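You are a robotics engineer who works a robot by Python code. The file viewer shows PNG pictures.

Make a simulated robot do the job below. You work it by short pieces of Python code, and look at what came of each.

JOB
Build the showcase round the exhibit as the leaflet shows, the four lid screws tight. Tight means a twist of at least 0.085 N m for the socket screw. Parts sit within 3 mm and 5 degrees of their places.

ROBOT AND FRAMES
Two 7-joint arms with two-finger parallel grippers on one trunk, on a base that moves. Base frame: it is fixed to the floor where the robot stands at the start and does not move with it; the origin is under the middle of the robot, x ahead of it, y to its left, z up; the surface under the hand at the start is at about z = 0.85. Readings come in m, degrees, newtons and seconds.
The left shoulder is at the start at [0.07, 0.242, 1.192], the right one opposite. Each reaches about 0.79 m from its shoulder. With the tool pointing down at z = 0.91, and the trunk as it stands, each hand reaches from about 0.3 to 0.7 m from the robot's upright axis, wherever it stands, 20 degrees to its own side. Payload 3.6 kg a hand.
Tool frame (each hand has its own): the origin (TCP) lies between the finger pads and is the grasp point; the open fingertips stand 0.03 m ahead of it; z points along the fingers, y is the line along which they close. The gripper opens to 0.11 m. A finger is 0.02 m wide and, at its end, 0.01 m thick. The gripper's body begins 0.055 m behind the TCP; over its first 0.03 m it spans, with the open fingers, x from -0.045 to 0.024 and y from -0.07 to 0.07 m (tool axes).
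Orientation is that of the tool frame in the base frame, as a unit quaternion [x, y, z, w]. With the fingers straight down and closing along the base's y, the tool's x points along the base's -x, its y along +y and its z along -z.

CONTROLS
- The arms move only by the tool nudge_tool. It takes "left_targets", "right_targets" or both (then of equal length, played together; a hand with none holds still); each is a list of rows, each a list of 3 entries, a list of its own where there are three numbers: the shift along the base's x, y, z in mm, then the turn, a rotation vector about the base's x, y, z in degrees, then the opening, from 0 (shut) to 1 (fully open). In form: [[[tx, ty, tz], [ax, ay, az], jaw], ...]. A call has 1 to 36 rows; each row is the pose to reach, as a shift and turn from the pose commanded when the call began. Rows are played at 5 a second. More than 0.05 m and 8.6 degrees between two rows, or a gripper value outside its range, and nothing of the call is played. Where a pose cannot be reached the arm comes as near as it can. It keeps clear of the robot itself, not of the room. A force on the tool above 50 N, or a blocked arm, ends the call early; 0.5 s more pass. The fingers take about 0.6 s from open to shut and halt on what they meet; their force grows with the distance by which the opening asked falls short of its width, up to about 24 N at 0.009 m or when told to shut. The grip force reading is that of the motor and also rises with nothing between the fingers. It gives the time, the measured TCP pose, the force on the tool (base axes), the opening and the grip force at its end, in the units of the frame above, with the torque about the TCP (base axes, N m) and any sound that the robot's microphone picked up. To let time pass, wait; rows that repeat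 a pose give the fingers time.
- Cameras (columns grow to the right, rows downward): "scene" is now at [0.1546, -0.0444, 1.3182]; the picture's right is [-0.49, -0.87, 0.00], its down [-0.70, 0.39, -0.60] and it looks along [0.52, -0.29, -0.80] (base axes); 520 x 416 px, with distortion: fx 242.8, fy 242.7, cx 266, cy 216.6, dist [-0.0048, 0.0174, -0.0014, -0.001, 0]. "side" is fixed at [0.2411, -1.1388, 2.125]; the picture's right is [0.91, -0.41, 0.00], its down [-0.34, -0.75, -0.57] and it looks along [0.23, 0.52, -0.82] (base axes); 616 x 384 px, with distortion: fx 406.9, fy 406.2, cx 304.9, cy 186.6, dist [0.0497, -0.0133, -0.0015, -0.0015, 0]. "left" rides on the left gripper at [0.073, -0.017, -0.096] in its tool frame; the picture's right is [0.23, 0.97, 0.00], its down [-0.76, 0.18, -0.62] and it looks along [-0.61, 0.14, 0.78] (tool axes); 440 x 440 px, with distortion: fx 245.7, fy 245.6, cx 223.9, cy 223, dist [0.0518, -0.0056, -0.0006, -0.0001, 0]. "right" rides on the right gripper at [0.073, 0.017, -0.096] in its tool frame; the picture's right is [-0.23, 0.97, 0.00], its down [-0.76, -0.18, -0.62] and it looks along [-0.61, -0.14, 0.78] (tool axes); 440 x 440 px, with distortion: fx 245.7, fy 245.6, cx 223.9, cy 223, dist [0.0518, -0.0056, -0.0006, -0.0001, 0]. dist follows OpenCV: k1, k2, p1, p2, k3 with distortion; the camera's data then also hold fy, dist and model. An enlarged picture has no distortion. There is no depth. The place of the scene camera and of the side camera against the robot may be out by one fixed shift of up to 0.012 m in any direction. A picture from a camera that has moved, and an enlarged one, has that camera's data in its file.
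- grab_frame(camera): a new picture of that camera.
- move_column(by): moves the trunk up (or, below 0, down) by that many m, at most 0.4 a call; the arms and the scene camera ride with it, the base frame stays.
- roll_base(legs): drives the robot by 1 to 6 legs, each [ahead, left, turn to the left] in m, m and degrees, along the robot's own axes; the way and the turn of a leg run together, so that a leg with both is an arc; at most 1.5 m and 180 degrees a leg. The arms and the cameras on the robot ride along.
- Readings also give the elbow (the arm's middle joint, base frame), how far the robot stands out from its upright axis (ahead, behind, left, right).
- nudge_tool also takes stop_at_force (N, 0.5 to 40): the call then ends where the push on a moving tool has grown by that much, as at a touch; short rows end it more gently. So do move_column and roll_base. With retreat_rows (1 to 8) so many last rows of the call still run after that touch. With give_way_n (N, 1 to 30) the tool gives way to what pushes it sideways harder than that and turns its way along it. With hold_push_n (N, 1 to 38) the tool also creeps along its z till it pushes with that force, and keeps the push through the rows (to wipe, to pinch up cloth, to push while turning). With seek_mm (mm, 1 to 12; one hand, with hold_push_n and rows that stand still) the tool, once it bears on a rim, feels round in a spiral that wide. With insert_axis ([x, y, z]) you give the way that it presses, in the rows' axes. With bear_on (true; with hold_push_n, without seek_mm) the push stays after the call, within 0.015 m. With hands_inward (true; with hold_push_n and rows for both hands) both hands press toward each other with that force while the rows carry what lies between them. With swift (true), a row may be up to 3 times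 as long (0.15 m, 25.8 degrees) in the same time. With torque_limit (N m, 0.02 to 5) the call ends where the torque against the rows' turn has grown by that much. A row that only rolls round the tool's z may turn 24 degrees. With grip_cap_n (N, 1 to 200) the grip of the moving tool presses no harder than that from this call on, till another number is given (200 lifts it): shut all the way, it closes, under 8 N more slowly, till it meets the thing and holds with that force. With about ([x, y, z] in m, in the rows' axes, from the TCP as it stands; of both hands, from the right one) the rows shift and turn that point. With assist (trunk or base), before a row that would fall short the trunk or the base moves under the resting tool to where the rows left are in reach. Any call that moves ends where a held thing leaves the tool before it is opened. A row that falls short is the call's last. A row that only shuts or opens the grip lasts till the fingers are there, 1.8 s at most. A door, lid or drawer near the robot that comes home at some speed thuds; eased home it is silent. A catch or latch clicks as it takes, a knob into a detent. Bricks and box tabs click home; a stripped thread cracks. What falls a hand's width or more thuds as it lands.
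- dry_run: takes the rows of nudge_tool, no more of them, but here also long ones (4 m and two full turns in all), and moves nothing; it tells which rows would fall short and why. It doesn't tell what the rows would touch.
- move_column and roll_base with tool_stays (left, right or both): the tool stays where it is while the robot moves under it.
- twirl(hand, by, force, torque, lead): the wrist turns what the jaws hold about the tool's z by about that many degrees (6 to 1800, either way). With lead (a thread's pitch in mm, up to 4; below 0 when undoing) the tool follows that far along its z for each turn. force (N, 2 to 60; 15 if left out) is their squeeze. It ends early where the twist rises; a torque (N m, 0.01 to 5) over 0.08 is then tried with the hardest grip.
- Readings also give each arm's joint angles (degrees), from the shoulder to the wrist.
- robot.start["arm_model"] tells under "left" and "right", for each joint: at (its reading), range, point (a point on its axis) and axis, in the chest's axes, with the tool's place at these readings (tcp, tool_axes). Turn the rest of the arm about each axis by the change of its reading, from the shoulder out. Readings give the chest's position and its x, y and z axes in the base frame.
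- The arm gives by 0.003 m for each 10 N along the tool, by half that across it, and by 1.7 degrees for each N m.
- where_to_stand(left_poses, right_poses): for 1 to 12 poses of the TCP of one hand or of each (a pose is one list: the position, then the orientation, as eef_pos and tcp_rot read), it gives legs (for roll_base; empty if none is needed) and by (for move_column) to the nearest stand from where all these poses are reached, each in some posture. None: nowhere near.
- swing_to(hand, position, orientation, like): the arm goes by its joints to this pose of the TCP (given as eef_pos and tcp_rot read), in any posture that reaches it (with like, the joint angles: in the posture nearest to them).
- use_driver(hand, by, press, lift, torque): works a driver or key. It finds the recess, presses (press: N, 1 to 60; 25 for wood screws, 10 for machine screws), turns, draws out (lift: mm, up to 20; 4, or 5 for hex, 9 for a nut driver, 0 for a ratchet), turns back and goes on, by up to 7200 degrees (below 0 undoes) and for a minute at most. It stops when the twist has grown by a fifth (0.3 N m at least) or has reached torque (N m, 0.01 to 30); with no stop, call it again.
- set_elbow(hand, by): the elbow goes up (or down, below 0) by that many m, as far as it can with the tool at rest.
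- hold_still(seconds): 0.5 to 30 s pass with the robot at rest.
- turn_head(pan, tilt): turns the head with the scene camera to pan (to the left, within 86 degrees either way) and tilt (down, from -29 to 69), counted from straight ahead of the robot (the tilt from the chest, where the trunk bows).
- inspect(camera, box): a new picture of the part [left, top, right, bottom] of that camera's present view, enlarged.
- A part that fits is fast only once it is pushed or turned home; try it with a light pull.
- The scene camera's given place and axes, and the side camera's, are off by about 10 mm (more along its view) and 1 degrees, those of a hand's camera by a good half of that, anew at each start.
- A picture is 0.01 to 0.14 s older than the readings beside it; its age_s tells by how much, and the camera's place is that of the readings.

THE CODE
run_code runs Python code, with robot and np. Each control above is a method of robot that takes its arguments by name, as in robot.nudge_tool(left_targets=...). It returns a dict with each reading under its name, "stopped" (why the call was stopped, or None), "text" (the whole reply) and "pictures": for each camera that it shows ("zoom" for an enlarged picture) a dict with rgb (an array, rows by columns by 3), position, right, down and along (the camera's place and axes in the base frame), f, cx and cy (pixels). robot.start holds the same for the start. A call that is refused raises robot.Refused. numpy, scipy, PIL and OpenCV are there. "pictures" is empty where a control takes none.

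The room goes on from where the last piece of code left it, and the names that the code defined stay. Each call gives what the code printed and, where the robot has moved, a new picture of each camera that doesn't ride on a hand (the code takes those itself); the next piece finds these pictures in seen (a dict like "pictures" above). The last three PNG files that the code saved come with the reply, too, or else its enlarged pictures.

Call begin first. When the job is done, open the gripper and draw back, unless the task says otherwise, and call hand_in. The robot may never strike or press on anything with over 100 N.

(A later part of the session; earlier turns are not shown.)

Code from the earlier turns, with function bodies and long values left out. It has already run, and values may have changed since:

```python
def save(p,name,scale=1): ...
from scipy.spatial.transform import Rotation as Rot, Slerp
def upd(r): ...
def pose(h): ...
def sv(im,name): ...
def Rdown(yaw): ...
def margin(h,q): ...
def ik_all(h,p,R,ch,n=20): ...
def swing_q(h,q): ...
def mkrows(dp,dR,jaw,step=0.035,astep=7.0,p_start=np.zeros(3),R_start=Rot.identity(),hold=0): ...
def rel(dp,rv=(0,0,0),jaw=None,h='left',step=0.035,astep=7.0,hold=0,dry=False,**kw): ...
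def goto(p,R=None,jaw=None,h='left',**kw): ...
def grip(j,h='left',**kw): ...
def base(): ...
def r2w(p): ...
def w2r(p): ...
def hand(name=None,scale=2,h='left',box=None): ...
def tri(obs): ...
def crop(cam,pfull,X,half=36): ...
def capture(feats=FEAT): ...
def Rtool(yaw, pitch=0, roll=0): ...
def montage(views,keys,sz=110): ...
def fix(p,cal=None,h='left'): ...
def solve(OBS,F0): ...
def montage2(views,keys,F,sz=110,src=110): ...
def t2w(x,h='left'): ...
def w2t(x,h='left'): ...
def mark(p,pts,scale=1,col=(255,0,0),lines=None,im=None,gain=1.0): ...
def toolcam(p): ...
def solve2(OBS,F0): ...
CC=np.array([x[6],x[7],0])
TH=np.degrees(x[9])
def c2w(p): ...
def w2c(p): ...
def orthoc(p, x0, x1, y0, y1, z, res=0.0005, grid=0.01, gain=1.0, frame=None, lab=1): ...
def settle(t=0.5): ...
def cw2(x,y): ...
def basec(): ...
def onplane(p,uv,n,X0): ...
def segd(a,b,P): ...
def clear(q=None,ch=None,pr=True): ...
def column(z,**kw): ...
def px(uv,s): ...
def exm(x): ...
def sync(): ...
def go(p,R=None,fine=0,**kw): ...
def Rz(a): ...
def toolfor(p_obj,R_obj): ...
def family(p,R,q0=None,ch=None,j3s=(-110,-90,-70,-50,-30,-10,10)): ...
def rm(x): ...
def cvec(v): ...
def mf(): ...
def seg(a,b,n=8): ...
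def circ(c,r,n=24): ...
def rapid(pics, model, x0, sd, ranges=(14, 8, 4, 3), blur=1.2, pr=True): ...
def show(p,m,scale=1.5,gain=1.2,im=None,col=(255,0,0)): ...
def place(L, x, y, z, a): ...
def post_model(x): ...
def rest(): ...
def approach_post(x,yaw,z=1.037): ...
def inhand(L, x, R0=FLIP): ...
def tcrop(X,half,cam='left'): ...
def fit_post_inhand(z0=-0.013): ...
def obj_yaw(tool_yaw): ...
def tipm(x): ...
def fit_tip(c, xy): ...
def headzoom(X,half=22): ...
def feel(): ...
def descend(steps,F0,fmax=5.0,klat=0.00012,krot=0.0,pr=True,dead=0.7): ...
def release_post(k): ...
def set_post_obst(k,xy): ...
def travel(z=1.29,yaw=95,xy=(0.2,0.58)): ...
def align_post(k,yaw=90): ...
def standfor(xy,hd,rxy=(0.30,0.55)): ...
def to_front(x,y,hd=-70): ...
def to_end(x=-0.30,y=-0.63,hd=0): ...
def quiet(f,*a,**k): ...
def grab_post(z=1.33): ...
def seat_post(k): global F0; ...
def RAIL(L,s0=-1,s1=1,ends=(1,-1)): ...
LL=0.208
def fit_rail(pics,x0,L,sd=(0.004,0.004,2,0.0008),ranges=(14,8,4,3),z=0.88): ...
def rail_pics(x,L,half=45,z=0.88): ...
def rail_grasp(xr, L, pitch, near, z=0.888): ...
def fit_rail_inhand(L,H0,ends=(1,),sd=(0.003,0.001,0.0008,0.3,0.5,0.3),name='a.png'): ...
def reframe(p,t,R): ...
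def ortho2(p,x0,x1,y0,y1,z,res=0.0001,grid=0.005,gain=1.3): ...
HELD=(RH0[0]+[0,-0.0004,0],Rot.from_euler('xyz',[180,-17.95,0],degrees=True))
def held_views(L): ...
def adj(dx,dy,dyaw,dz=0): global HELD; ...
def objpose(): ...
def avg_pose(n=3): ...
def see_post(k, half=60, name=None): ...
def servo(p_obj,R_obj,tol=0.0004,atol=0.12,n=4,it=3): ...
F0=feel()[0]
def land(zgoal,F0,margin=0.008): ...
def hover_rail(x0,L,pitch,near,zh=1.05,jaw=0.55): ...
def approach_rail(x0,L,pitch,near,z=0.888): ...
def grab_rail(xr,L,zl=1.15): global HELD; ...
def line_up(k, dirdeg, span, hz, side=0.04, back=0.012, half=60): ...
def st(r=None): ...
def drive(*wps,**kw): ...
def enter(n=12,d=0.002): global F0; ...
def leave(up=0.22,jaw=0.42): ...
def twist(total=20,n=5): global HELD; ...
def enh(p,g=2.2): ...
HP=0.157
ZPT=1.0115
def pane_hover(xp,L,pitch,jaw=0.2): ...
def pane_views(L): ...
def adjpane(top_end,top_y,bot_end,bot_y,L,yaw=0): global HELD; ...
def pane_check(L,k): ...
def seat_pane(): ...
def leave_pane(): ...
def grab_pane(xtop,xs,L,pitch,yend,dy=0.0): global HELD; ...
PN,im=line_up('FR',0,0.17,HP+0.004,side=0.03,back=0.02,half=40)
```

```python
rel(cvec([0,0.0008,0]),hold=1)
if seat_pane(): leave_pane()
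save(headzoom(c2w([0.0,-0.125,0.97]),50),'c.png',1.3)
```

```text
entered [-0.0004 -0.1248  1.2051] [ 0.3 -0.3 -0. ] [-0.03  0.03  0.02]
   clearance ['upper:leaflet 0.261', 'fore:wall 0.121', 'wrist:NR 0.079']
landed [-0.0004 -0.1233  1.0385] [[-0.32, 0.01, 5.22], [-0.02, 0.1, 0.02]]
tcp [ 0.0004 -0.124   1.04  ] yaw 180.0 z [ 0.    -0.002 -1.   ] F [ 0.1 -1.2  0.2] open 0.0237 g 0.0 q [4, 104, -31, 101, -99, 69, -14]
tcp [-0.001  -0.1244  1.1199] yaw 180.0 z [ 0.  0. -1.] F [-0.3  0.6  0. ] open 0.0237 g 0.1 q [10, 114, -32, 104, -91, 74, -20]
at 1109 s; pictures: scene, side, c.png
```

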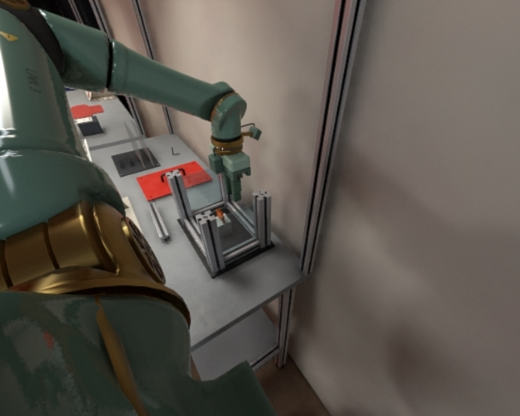

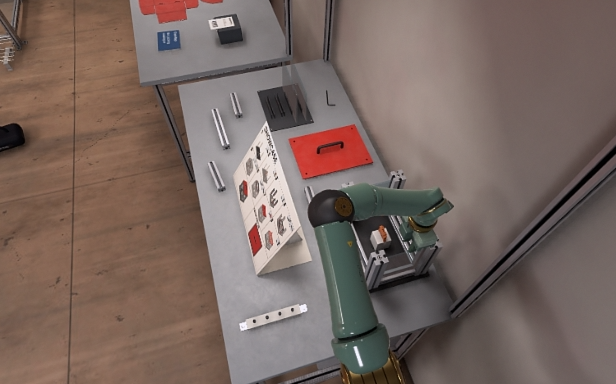

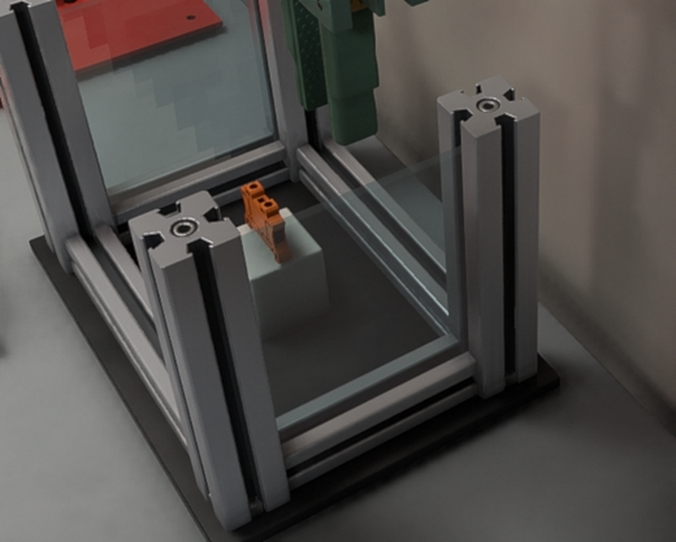

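```python
def to_rack(x=-0.79):
    travel(1.25,150,(0.24,0.56)); quiet(to_front,-0.88,0.4,-55); drive(cw2(x,0.655))
to_rack()
st(go(c2w([-0.12,0.735,1.2]),Rtool(TH+90,12)))
def pane_hover(xp,L,pitch,jaw=0.2):
    st(go(c2w([xp,0.725,ZPT+0.08]),Rtool(TH+90,pitch),jaw=jaw,hold=2)); pf=rest()
    c=fix(crop('left',pf,c2w([xp,0.67,ZPT]),85)); print('camera',w2c(c['position']))
    return ortho2(reframe(enh(c),CC,Rz(TH)),xp-0.02,xp+0.045,0.61,0.75,ZPT,0.00015,0.005,1.0)
sv(pane_hover(-0.12,0.224,12),'a.png')
```

```text
tcp [-0.07   -0.1204  1.2484] yaw 149.8 z [ 0.005  0.001 -1.   ] F [-0.   0.1  0.6] open 0.0237 g 0.0 q [30, 132, -41, 109, -81, 88, -66]
base [ -0.7919   0.6549 -55.2069] None []
tcp [-0.1188  0.736   1.1992] yaw 90.0 z [-0.003 -0.21  -0.978] F [-0.3  0.3 -0.4] open 0.0237 g 0.0 q [25, 116, -36, 93, -81, 82, -73]
tcp [-0.1198  0.7259  1.0913] yaw 90.0 z [ 0.006 -0.208 -0.978] F [-0.4 -0.5  0.4] open 0.0217 g 0.1 q [23, 106, -44, 95, -85, 67, -65]
camera [-0.1027  0.679   1.1952]
at 1133 s; pictures: scene, side, a.png
```

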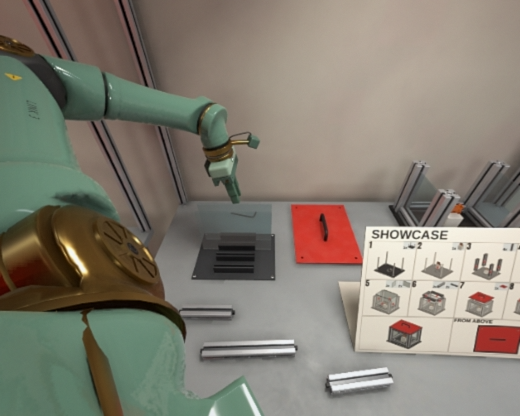

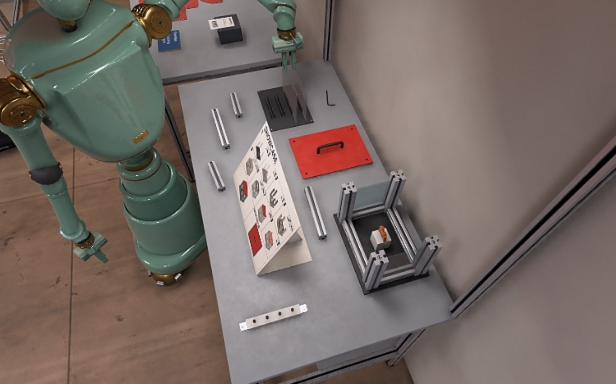

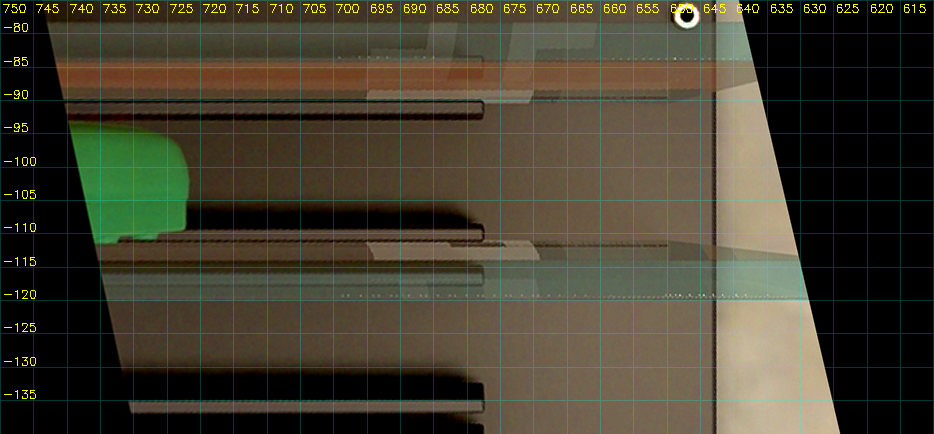

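```python
grab_pane(-0.1175,-0.121,0.224,12,0.6228); sv(pane_views(0.224),'a.png')
```

```text
tcp [-0.1183  0.7325  1.0139] yaw 89.9 z [-0.004 -0.208 -0.978] F [-0.   0.8  0. ] open 0.0217 g 0.1 q [21, 99, -50, 90, -85, 58, -65]
[-0.1  0.2  0.9] [-0.05  0.05  0.05]
[-0.0034  0.001   0.0008] [-179.6925  -12.124     0.0217]
[0.1, 0.1, -2.3]
[-0.3, -0.3, -2.5]
[-0.5, 0.2, -2.4]
tcp [-0.1204  0.7319  1.2986] yaw 90.1 z [-0.005 -0.21  -0.978] F [ 1.6 -0.7 -2.7] open 0.0058 g 23.5 q [20, 123, -24, 86, -78, 96, -82]
at 1149 s; pictures: scene, side, a.png
```

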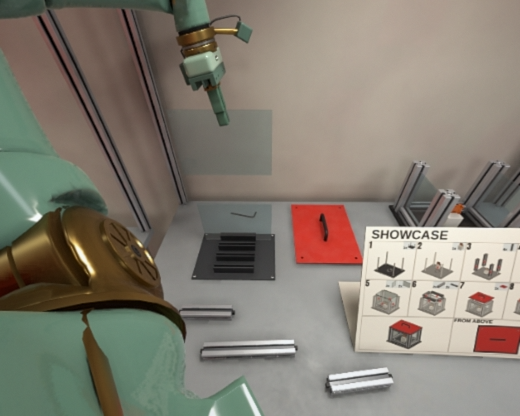

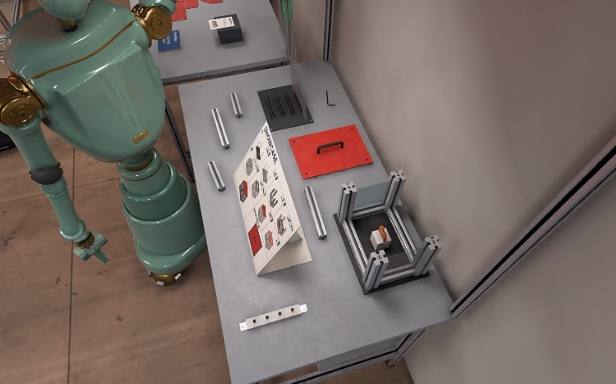

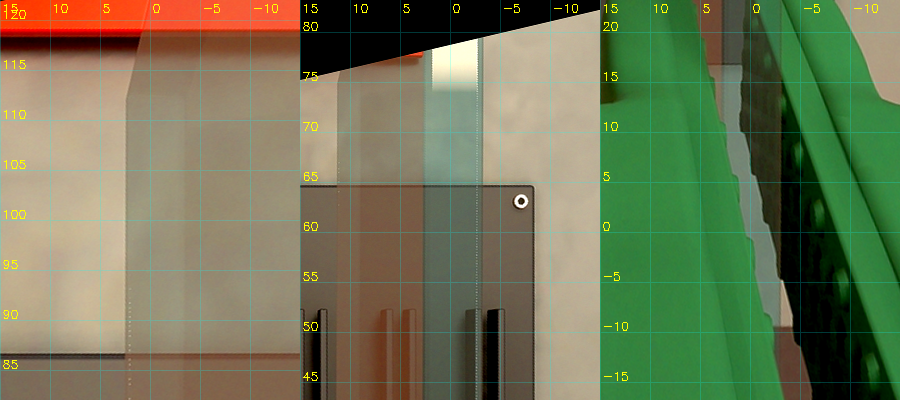

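```python
adjpane(112.2,-0.05,112.2,-0.2,0.224,-0.16)
st(go(r2w([0.30,0.55,1.31]),Rtool(TH+100,12)))
drive(cw2(-0.85,0.3),(TH-68,),cw2(-0.75,0.11))
PN,im=line_up('NR',-90,0.25,HP+0.004,side=0.03,back=0.01,half=40)
sv(np.hstack([im[:440,:528],pane_check(0.224,'NR')[:440]]),'a.png')
ps=robot.grab_frame(camera='side')['pictures']['side']; save(crop('side',ps,c2w([-0.085,0.0,1.07]),60),'c.png',1.3)
```

```text
tcp [-0.1698  0.7242  1.3096] yaw 99.9 z [ 0.035 -0.2   -0.979] F [ 0.1 -0.4 -1.8] open 0.0058 g 23.5 q [28, 128, -28, 100, -77, 92, -62]
base [ -0.7426   0.113  -67.3069] None []
tcp [-0.1164 -0.0123  1.2299] yaw 90.3 z [ 0.006 -0.214 -0.977] F [ 0.7 -0.6 -2.5] open 0.0058 g 24.1 q [18, 119, -22, 102, -82, 80, -46]
   clearance ['upper:leaflet 0.231', 'fore:wall 0.238', 'wrist:wall 0.241']
  fit [-0.0857 -0.1262  0.5397  1.0587] inliers 29/56
post [-0.0853 -0.1266  1.0578]
  err mm [-0.81  0.03  0.69] deg [-0.21  0.15 -0.06]
  err mm [0.3  0.14 0.35] deg [ 0.22 -0.01  0.44]
at 1169 s; pictures: scene, side, a.png, c.png
```

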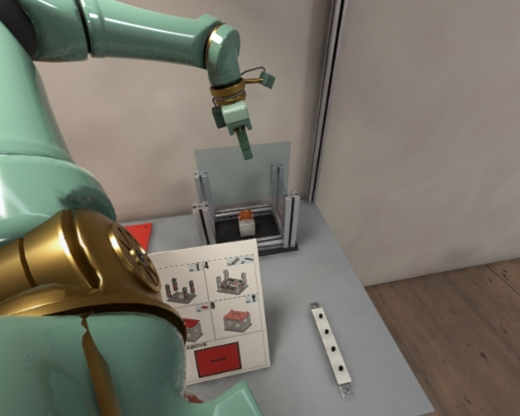

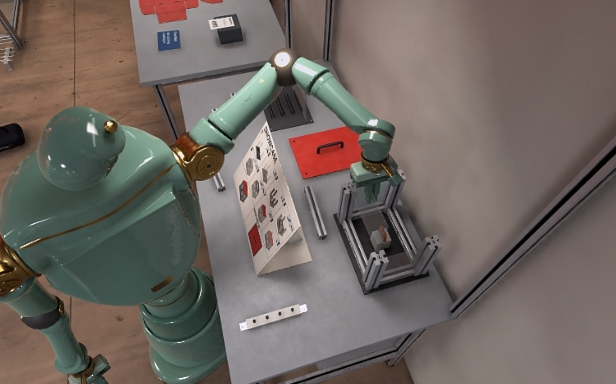

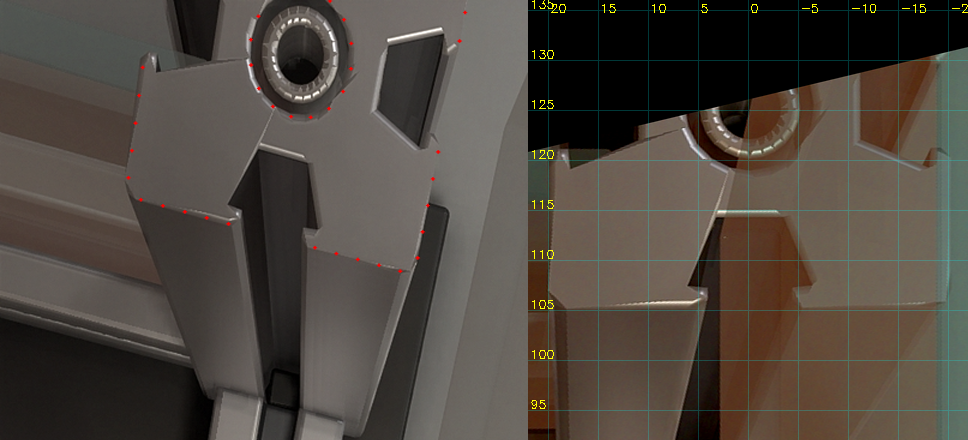

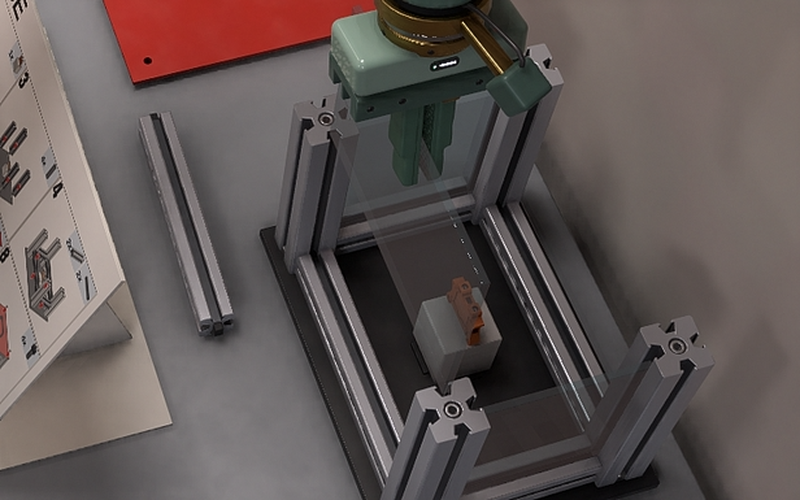

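```python
sync(); print(objpose())
if seat_pane(): leave_pane()
ps=robot.grab_frame(camera='side')['pictures']['side']; save(crop('side',ps,c2w([-0.085,0.0,0.97]),60),'c.png',1.2)
```

```text
(array([-0.086 , -0.0009,  1.2178]), array([  0.0314,   0.2289, -89.9841]))
entered [-0.0844 -0.0009  1.2024] [-0.1 -0.2 -0.3] [-0.01 -0.    0.01]
   clearance ['upper:leaflet 0.186', 'fore:NL 0.146', 'wrist:NL 0.090']
landed [-0.0845 -0.001   1.0381] [[-0.33, -0.26, 3.02], [-0.08, 0.03, -0.02]]
tcp [-0.0855 -0.0053  1.039 ] yaw 90.1 z [-0.001 -0.209 -0.978] F [-0.7 -0.3 -0.2] open 0.0236 g 0.1 q [7, 98, -30, 95, -94, 61, -41]
tcp [-0.0859 -0.0066  1.1175] yaw 90.1 z [-0.001 -0.209 -0.978] F [-0.3  0.6 -0.2] open 0.0236 g 0.0 q [12, 108, -29, 98, -87, 68, -45]
at 1209 s; pictures: scene, side, c.png
```

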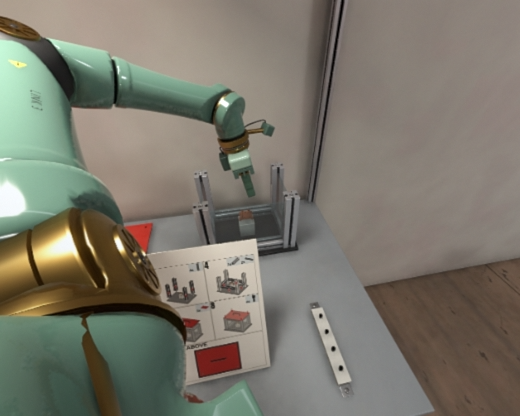

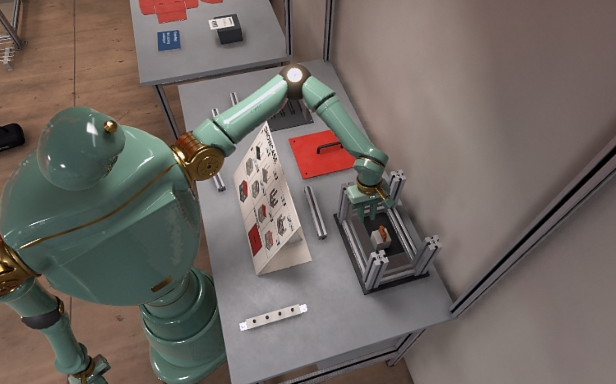

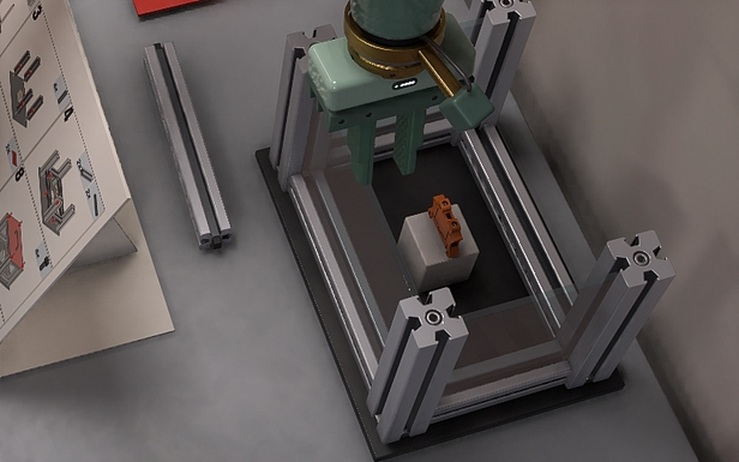

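```python
travel(1.25,150,(0.28,0.55)); drive(cw2(-0.85,0.3),(TH-55,),cw2(-0.775,0.645))
st(go(c2w([-0.08,0.735,1.2]),Rtool(TH+90,12)))
sv(pane_hover(-0.08,0.224,12),'a.png')
```

```text
tcp [-0.1281  0.067   1.2496] yaw 83.2 z [ 0.001 -0.002 -1.   ] F [ 0.6 -0.2  0.2] open 0.0236 g 0.2 q [23, 130, -33, 106, -81, 88, -62]
base [ -0.7724   0.6398 -55.4069] None []
tcp [-0.0817  0.7349  1.2003] yaw 90.0 z [ 0.003 -0.208 -0.978] F [ 0.5 -0.2  0. ] open 0.0236 g 0.1 q [24, 116, -38, 87, -79, 83, -80]
tcp [-0.081   0.7258  1.089 ] yaw 90.0 z [-0.001 -0.206 -0.979] F [ 0.2  0.4 -0.1] open 0.0222 g 0.1 q [23, 106, -46, 88, -81, 68, -72]
camera [-0.0629  0.6785  1.1926]
at 1220 s; pictures: scene, side, a.png
```

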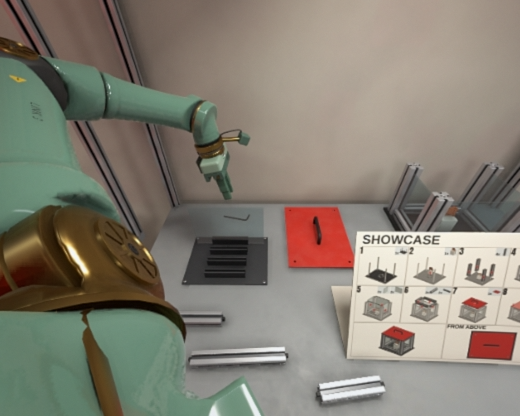

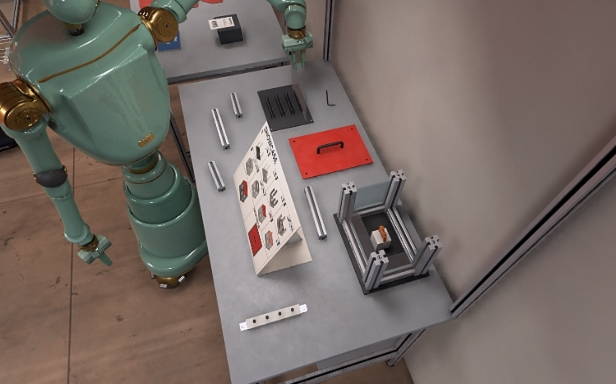

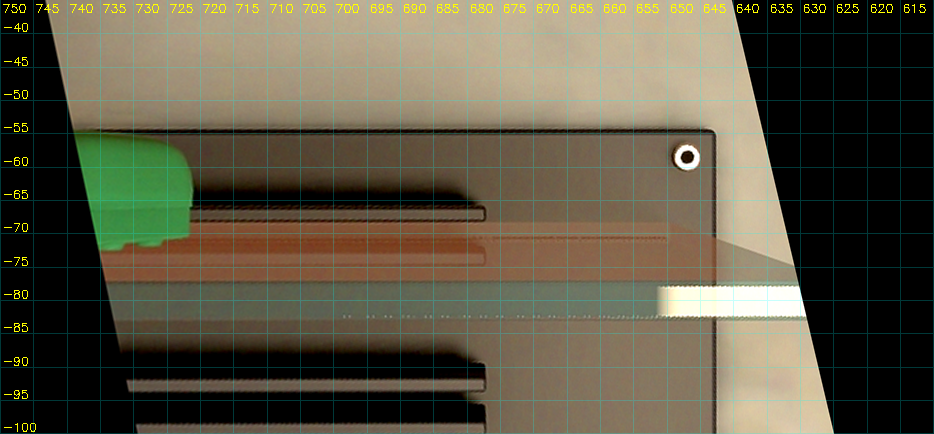

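```python
grab_pane(-0.0795,-0.076,0.224,12,0.6228); sv(pane_views(0.224),'a.png')
```

```text
tcp [-0.0786  0.7348  1.0164] yaw 89.9 z [-0.002 -0.205 -0.979] F [0.4 0.1 0.3] open 0.0222 g 0.0 q [21, 99, -51, 84, -80, 60, -73]
[-0.2  0.2 -0.1] [0.09 0.   0.03]
[-0.0019 -0.      0.0041] [-179.995   -12.0054    0.0094]
[-0.4, 0.1, -2.3]
[-0.3, -0.5, -2.5]
[0.1, -0.0, -2.5]
tcp [-0.0747  0.7321  1.2991] yaw 90.0 z [ 0.001 -0.207 -0.978] F [ 0.6 -0.9 -2. ] open 0.0058 g 23.9 q [16, 123, -25, 77, -77, 99, -90]
at 1236 s; pictures: scene, side, a.png
```

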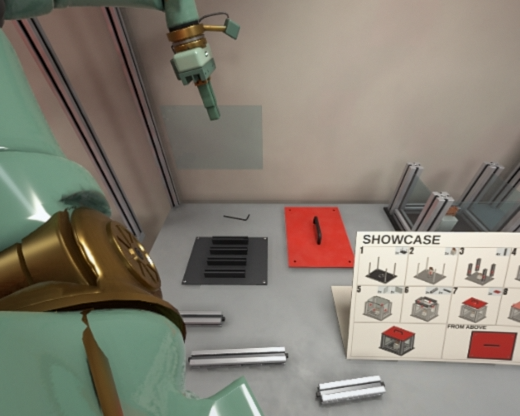

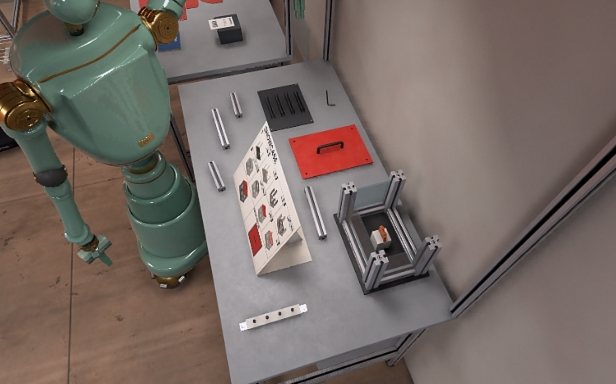

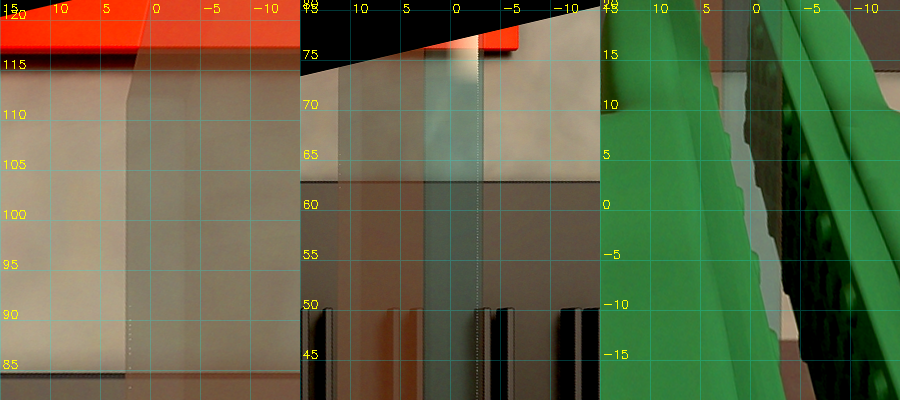

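```python
adjpane(111.9,-0.1,111.9,-0.3,0.224,-0.16)
st(go(r2w([0.20,0.56,1.31]),Rtool(base()[2]+97,12)))
drive(cw2(-0.9,0.5)); quiet(to_end,-0.33,-0.66,-5); drive(cw2(-0.24,-0.635))
PN,im=line_up('FR',-90,0.25,HP+0.004,side=0.03,back=0.01,half=40)
sv(np.hstack([im[:440,:528],pane_check(0.224,'FR')[:440]]),'a.png'); print(objpose()); print(rel([0,0,-0.19],dry=True)['text'])
upd(robot.turn_head(pan=62,tilt=40)); save(headzoom(c2w([0.085,0.105,1.06]),20),'c.png',1.1)
```

```text
tcp [-0.2001  0.7942  1.3094] yaw 41.6 z [-0.154 -0.143 -0.978] F [ 0.2  0.4 -2.5] open 0.0058 g 24.2 q [40, 136, -44, 101, -78, 108, -139]
base [ -0.8997   0.4986 -56.0069] None []
base [-0.2412 -0.6359 -4.8069] None []
tcp [ 0.0558 -0.011   1.2313] yaw 90.2 z [ 0.    -0.208 -0.978] F [ 0.4 -0.1 -2. ] open 0.0058 g 24.0 q [28, 119, -43, 80, -83, 104, -148]
   clearance ['upper:framepost 0.236', 'fore:wall 0.065', 'wrist:wall 0.068']
  fit [ 0.0845 -0.1245 -1.3964  1.0603] inliers 33/56
post [ 0.0847 -0.1249  1.0602]
  err mm [0.97 0.43 1.5 ] deg [ 0.05  0.31 -0.04]
  err mm [ 0.02  0.84 -0.05] deg [-0.21 -0.06 -0.02]
(array([0.0844, 0.0014, 1.2215]), array([ -0.0302,  -0.4354, -89.9077]))
every row is in reach
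at 1273 s; pictures: scene, side, a.png, c.png
```

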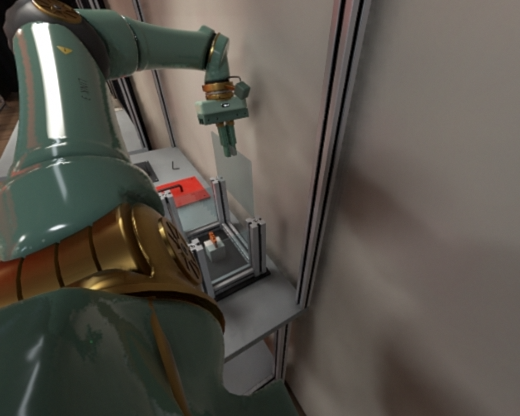

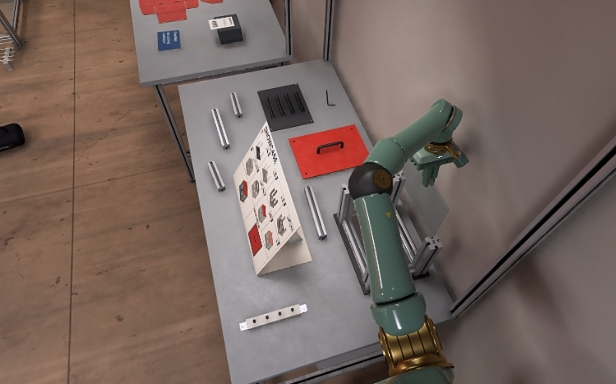

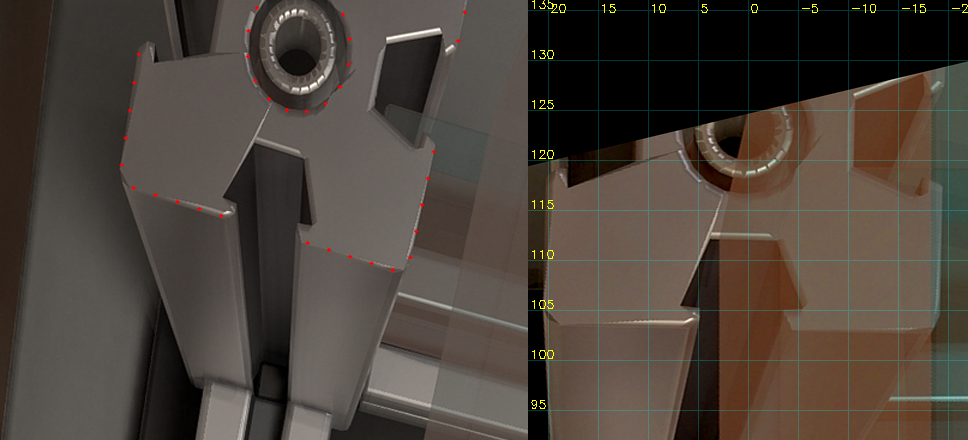

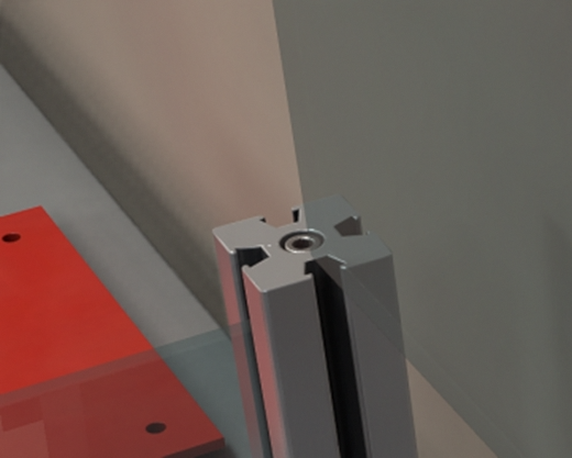

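```python
rel(cvec([0.0007,0,0]),cvec([0.3,0,0]),hold=2); im=pane_check(0.224,'FR'); print(objpose())
if seat_pane(): leave_pane()
sv(im,'a.png')
```

```text
(array([0.0836, 0.    , 1.2216]), array([  0.2064,  -0.0094, -89.8858]))
entered [0.0851 0.0013 1.2076] [-0.5 -0.   0. ] [-0.    0.09  0.03]
   clearance ['upper:framepost 0.219', 'fore:wall 0.036', 'wrist:wall 0.039']
landed [0.0846 0.001  1.0378] [[-0.13, 0.82, 5.04], [-0.04, 0.01, 0.04]]
tcp [0.0853 0.0005 1.0428] yaw 90.3 z [ 0.005 -0.208 -0.978] F [ 0.4 -0.6 -0.5] open 0.0239 g 0.0 q [22, 99, -51, 72, -82, 81, -141]
tcp [ 0.0842 -0.0016  1.1205] yaw 90.3 z [ 0.005 -0.205 -0.979] F [ 0.3  0.3 -0.5] open 0.0239 g 0.2 q [22, 107, -45, 75, -82, 90, -143]
at 1312 s; pictures: scene, side, a.png
```

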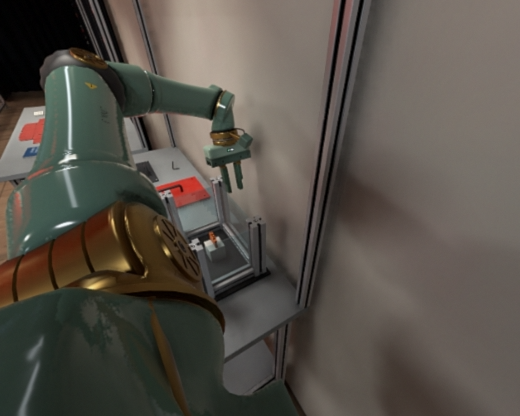

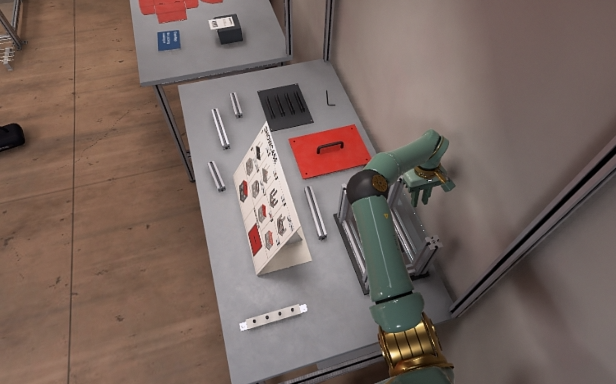

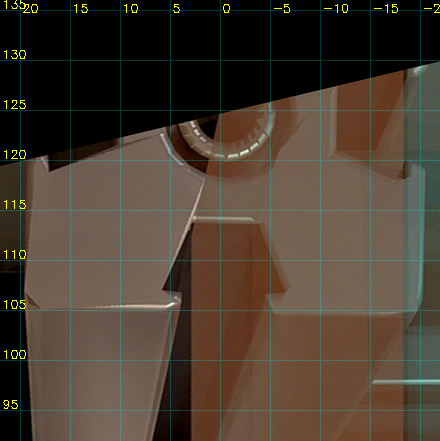

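```python
travel(1.25,110,(0.2,0.57)); drive(cw2(-0.4,-0.68)); quiet(to_front,-0.79,0.25,-70); print(basec())
st(go(c2w([-0.175,0.17,1.22]),Rtool(TH+90,18)))
st(go(c2w([-0.185,0.18,1.10]),Rtool(TH+90,18),jaw=0.45,hold=2)); clear(); pf=rest()
sv(orthoc(fix(pf),-0.26,-0.08,0.03,0.32,0.88,0.0004,0.02),'a.png')
```

```text
tcp [ 0.0042 -0.0874  1.2491] yaw 105.3 z [ 0.002 -0.003 -1.   ] F [ 0.1 -0.3 -0.1] open 0.0239 g 0.1 q [39, 136, -49, 112, -83, 90, -111]
base [-0.4017 -0.6809 -5.0069] None []
[ -0.7842   0.251  -69.9069]
tcp [-0.1766  0.1689  1.2221] yaw 90.2 z [-0.005 -0.309 -0.951] F [0.1 0.6 1.3] open 0.0239 g 0.1 q [43, 125, -49, 112, -77, 73, -49]
tcp [-0.1866  0.1818  1.0996] yaw 90.2 z [ 0.004 -0.31  -0.951] F [ 0.2  0.3 -0.7] open 0.0499 g 0.2 q [43, 119, -68, 117, -83, 50, -40]
   clearance ['upper:leaflet 0.239', 'fore:leaflet 0.164', 'wrist:leaflet 0.107']
at 1335 s; pictures: scene, side, a.png
```

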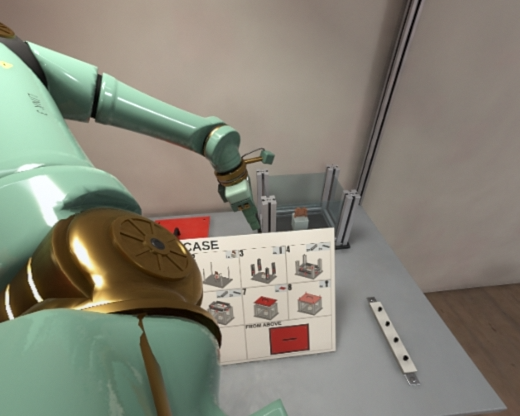

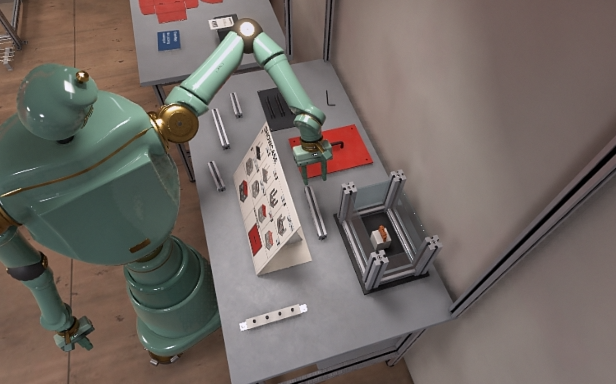

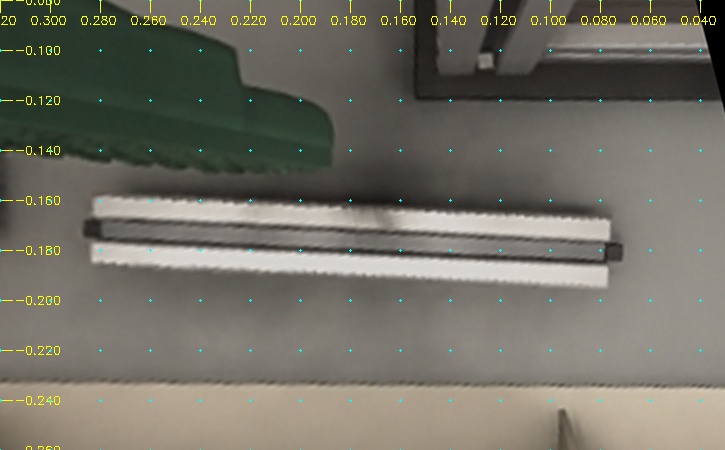

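```python
xr=approach_rail([-0.176,0.180,-92.6],LL,18,0.078); print(xr)
```

```text
fit [ -0.1755   0.1804 -92.5157   0.8785] inliers 69/184
  fit [ -0.1752   0.1787 -92.49     0.8764] inliers 31/92
tcp [-0.1778  0.1537  0.8872] yaw 87.3 z [-0.018 -0.308 -0.951] F [-0.1 -0.1 -0.8] open 0.0499 g 0.2 q [33, 89, -79, 94, -89, 27, -35]
   clearance ['upper:leaflet 0.134', 'fore:NL 0.049', 'wrist:NL 0.038']
[ -0.1752   0.1787 -92.5157   0.8764]
at 1341 s; pictures: scene, side, a.png
```

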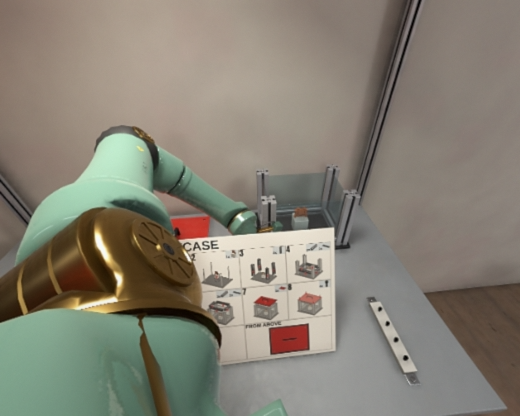

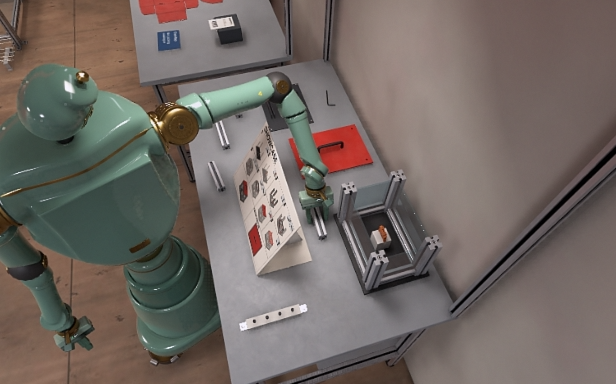

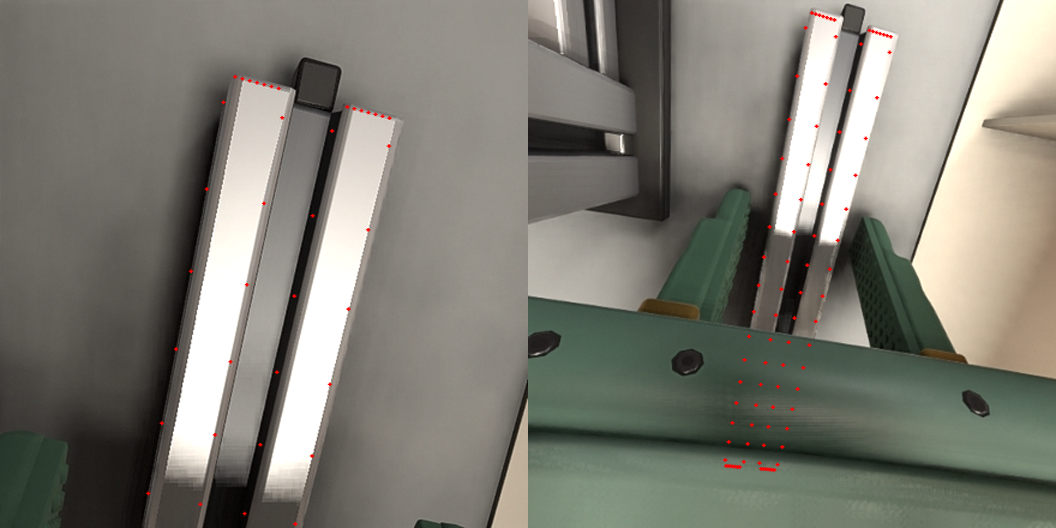

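```python
grab_rail(xr,LL,1.16)
```

```text
tcp [-0.1777  0.1532  0.8868] yaw 87.5 z [-0.017 -0.301 -0.953] F [ 0.6 -0.4 -0.5] open 0.0297 g 24.0 q [33, 89, -79, 93, -90, 28, -34]
[-0.0256 -0.0015 -0.0003] [-179.7937  -17.6658   -0.1033]
tcp [-0.1764  0.1534  1.1612] yaw 87.4 z [-0.017 -0.307 -0.952] F [-0.1 -0.4 -1.7] open 0.0297 g 23.6 q [45, 118, -56, 112, -84, 67, -46]
[-0.091   0.1597 -1.86  ]
at 1348 s; pictures: scene, side, a.png
```

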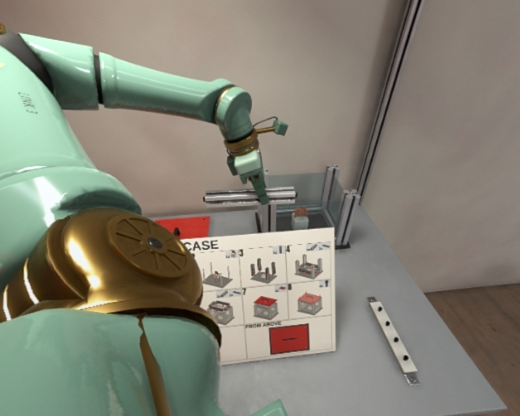

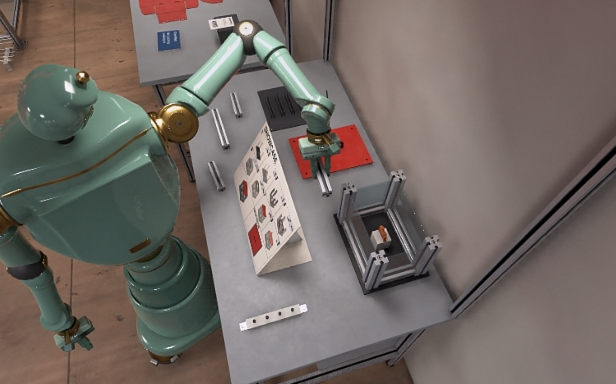

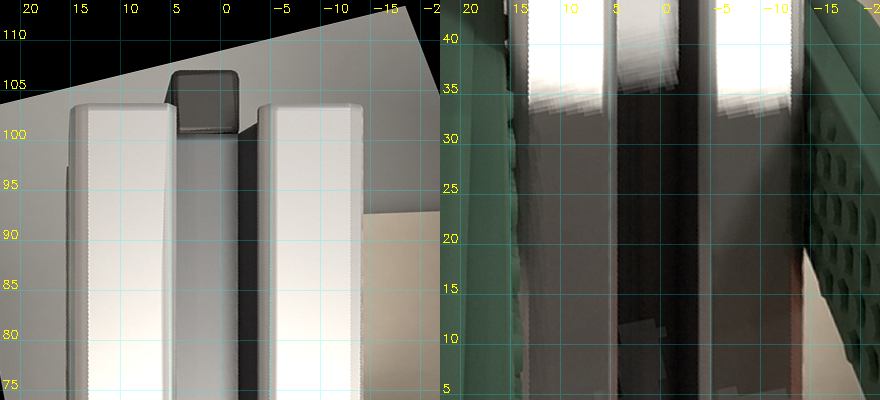

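```python
adj(-0.0001,0.0003,0,-0.0007)
def seat_top():
    if not enter(10): return False
    descend([0.0015]*16,F0,fmax=3.5,pr=False); f=w2c(t2w(HELD[0])); print('landed',f,np.round(feel(),2).tolist())
    return f[2]<1.0625
drive(cw2(-0.76,0.12))
PN,im=line_up('NR',-90,0.25,0.034); sv(im,'a.png')
ok=seat_top(); print(ok)
ps=robot.grab_frame(camera='side')['pictures']['side']; save(crop('side',ps,c2w([-0.085,0.0,1.06]),55),'c.png',1.3)
```

```text
base [ -0.7614   0.1189 -69.7069] None []
tcp [-0.1266 -0.0365  1.1072] yaw 89.8 z [-0.001 -0.3   -0.954] F [-0.3  0.1 -1.9] open 0.0297 g 24.2 q [36, 102, -47, 102, -96, 68, -38]
   clearance ['upper:leaflet 0.187', 'fore:NL 0.196', 'wrist:NR 0.139']
  fit [-0.0857 -0.1263  0.3604  1.06  ] inliers 23/56
post [-0.0848 -0.126   1.0595]
  err mm [-0.52 -0.65 -0.2 ] deg [ 0.29 -0.06 -0.16]
  err mm [-0.64  0.46  0.49] deg [-0.25  0.03 -0.12]
entered [-0.0853 -0.001   1.0754] [ 0.4 -0.6  0.4] [-0.03 -0.02  0.  ]
landed [-0.0849 -0.0017  1.0615] [[0.56, -0.26, 2.56], [0.02, -0.03, 0.02]]
True
at 1383 s; pictures: scene, side, a.png, c.png
```

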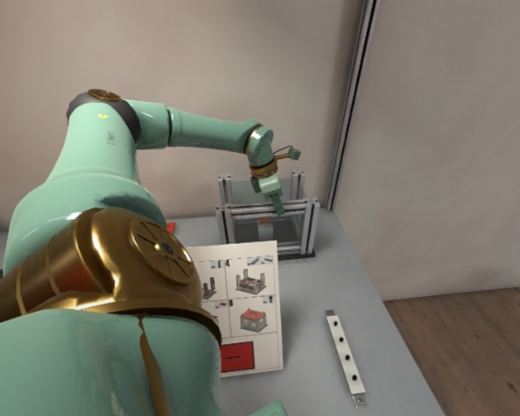

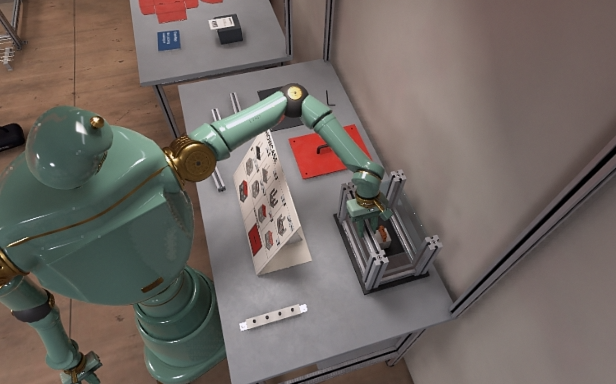

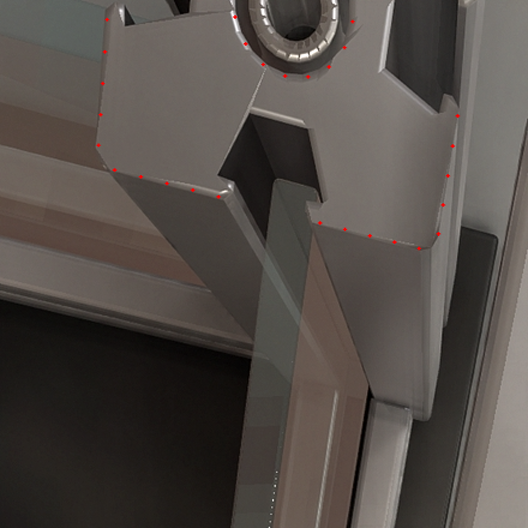

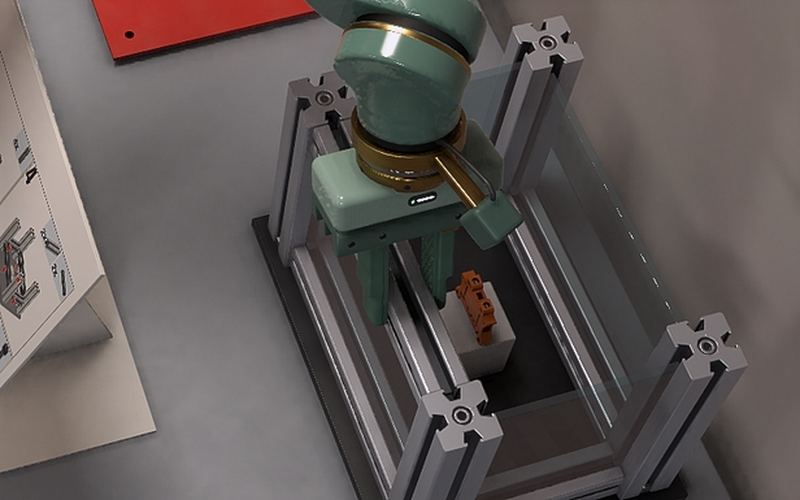

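```python
def leave_top():
    rel([0,0,0.0008],hold=1); st(grip(0.42)); st(rel([0,0,0.08],step=0.015,stop_at_force=5))
leave_top(); rel([0,0,0.05]); upd(robot.turn_head(pan=55,tilt=38))
sv(np.hstack([mark(headzoom(c2w([-0.085,s*0.115,1.05]),18),[],1.1) for s in (1,-1)]),'b.png')
travel(1.22,150,(0.28,0.55)); drive(cw2(-0.95,0.25),cw2(*standfor((-0.485,0.43),-70)))
st(go(c2w([-0.495,0.425,1.2]),Rtool(TH+90)))
st(go(c2w([-0.495,0.425,1.05]),Rtool(TH+90),jaw=0.42,hold=2)); clear(); pf=rest()
sv(orthoc(fix(pf),-0.55,-0.38,0.34,0.54,0.88,0.0004,0.02),'a.png')
```

```text
tcp [-0.0865 -0.0258  1.0684] yaw 90.0 z [ 0.001 -0.301 -0.954] F [ 0.1 -0.4  0.4] open 0.0465 g 0.1 q [34, 98, -50, 92, -92, 64, -46]
tcp [-0.0866 -0.0267  1.1485] yaw 90.0 z [ 0.001 -0.301 -0.954] F [ 0.3 -0.3  0.2] open 0.0465 g 0.0 q [38, 101, -42, 93, -95, 79, -49]
tcp [-0.146   0.0474  1.2189] yaw 80.2 z [ 0.004 -0.006 -1.   ] F [ 0.1  0.1 -0.7] open 0.0465 g 0.2 q [35, 117, -36, 107, -99, 99, -60]
base [ -1.1076   0.5293 -70.4069] None []
tcp [-0.4941  0.4222  1.196 ] yaw 90.3 z [-0.004 -0.    -1.   ] F [ 0.1 -0.2 -0.8] open 0.0465 g 0.1 q [29, 111, -29, 106, -103, 100, -45]
tcp [-0.4954  0.4253  1.0522] yaw 89.8 z [ 0.007 -0.003 -1.   ] F [-0.8 -0.6  0.1] open 0.0465 g 0.1 q [27, 102, -47, 107, -108, 77, -32]
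   clearance ['upper:leaflet 0.392', 'fore:leaflet 0.201', 'wrist:leaflet 0.168']
at 1397 s; pictures: scene, side, b.png, a.png
```

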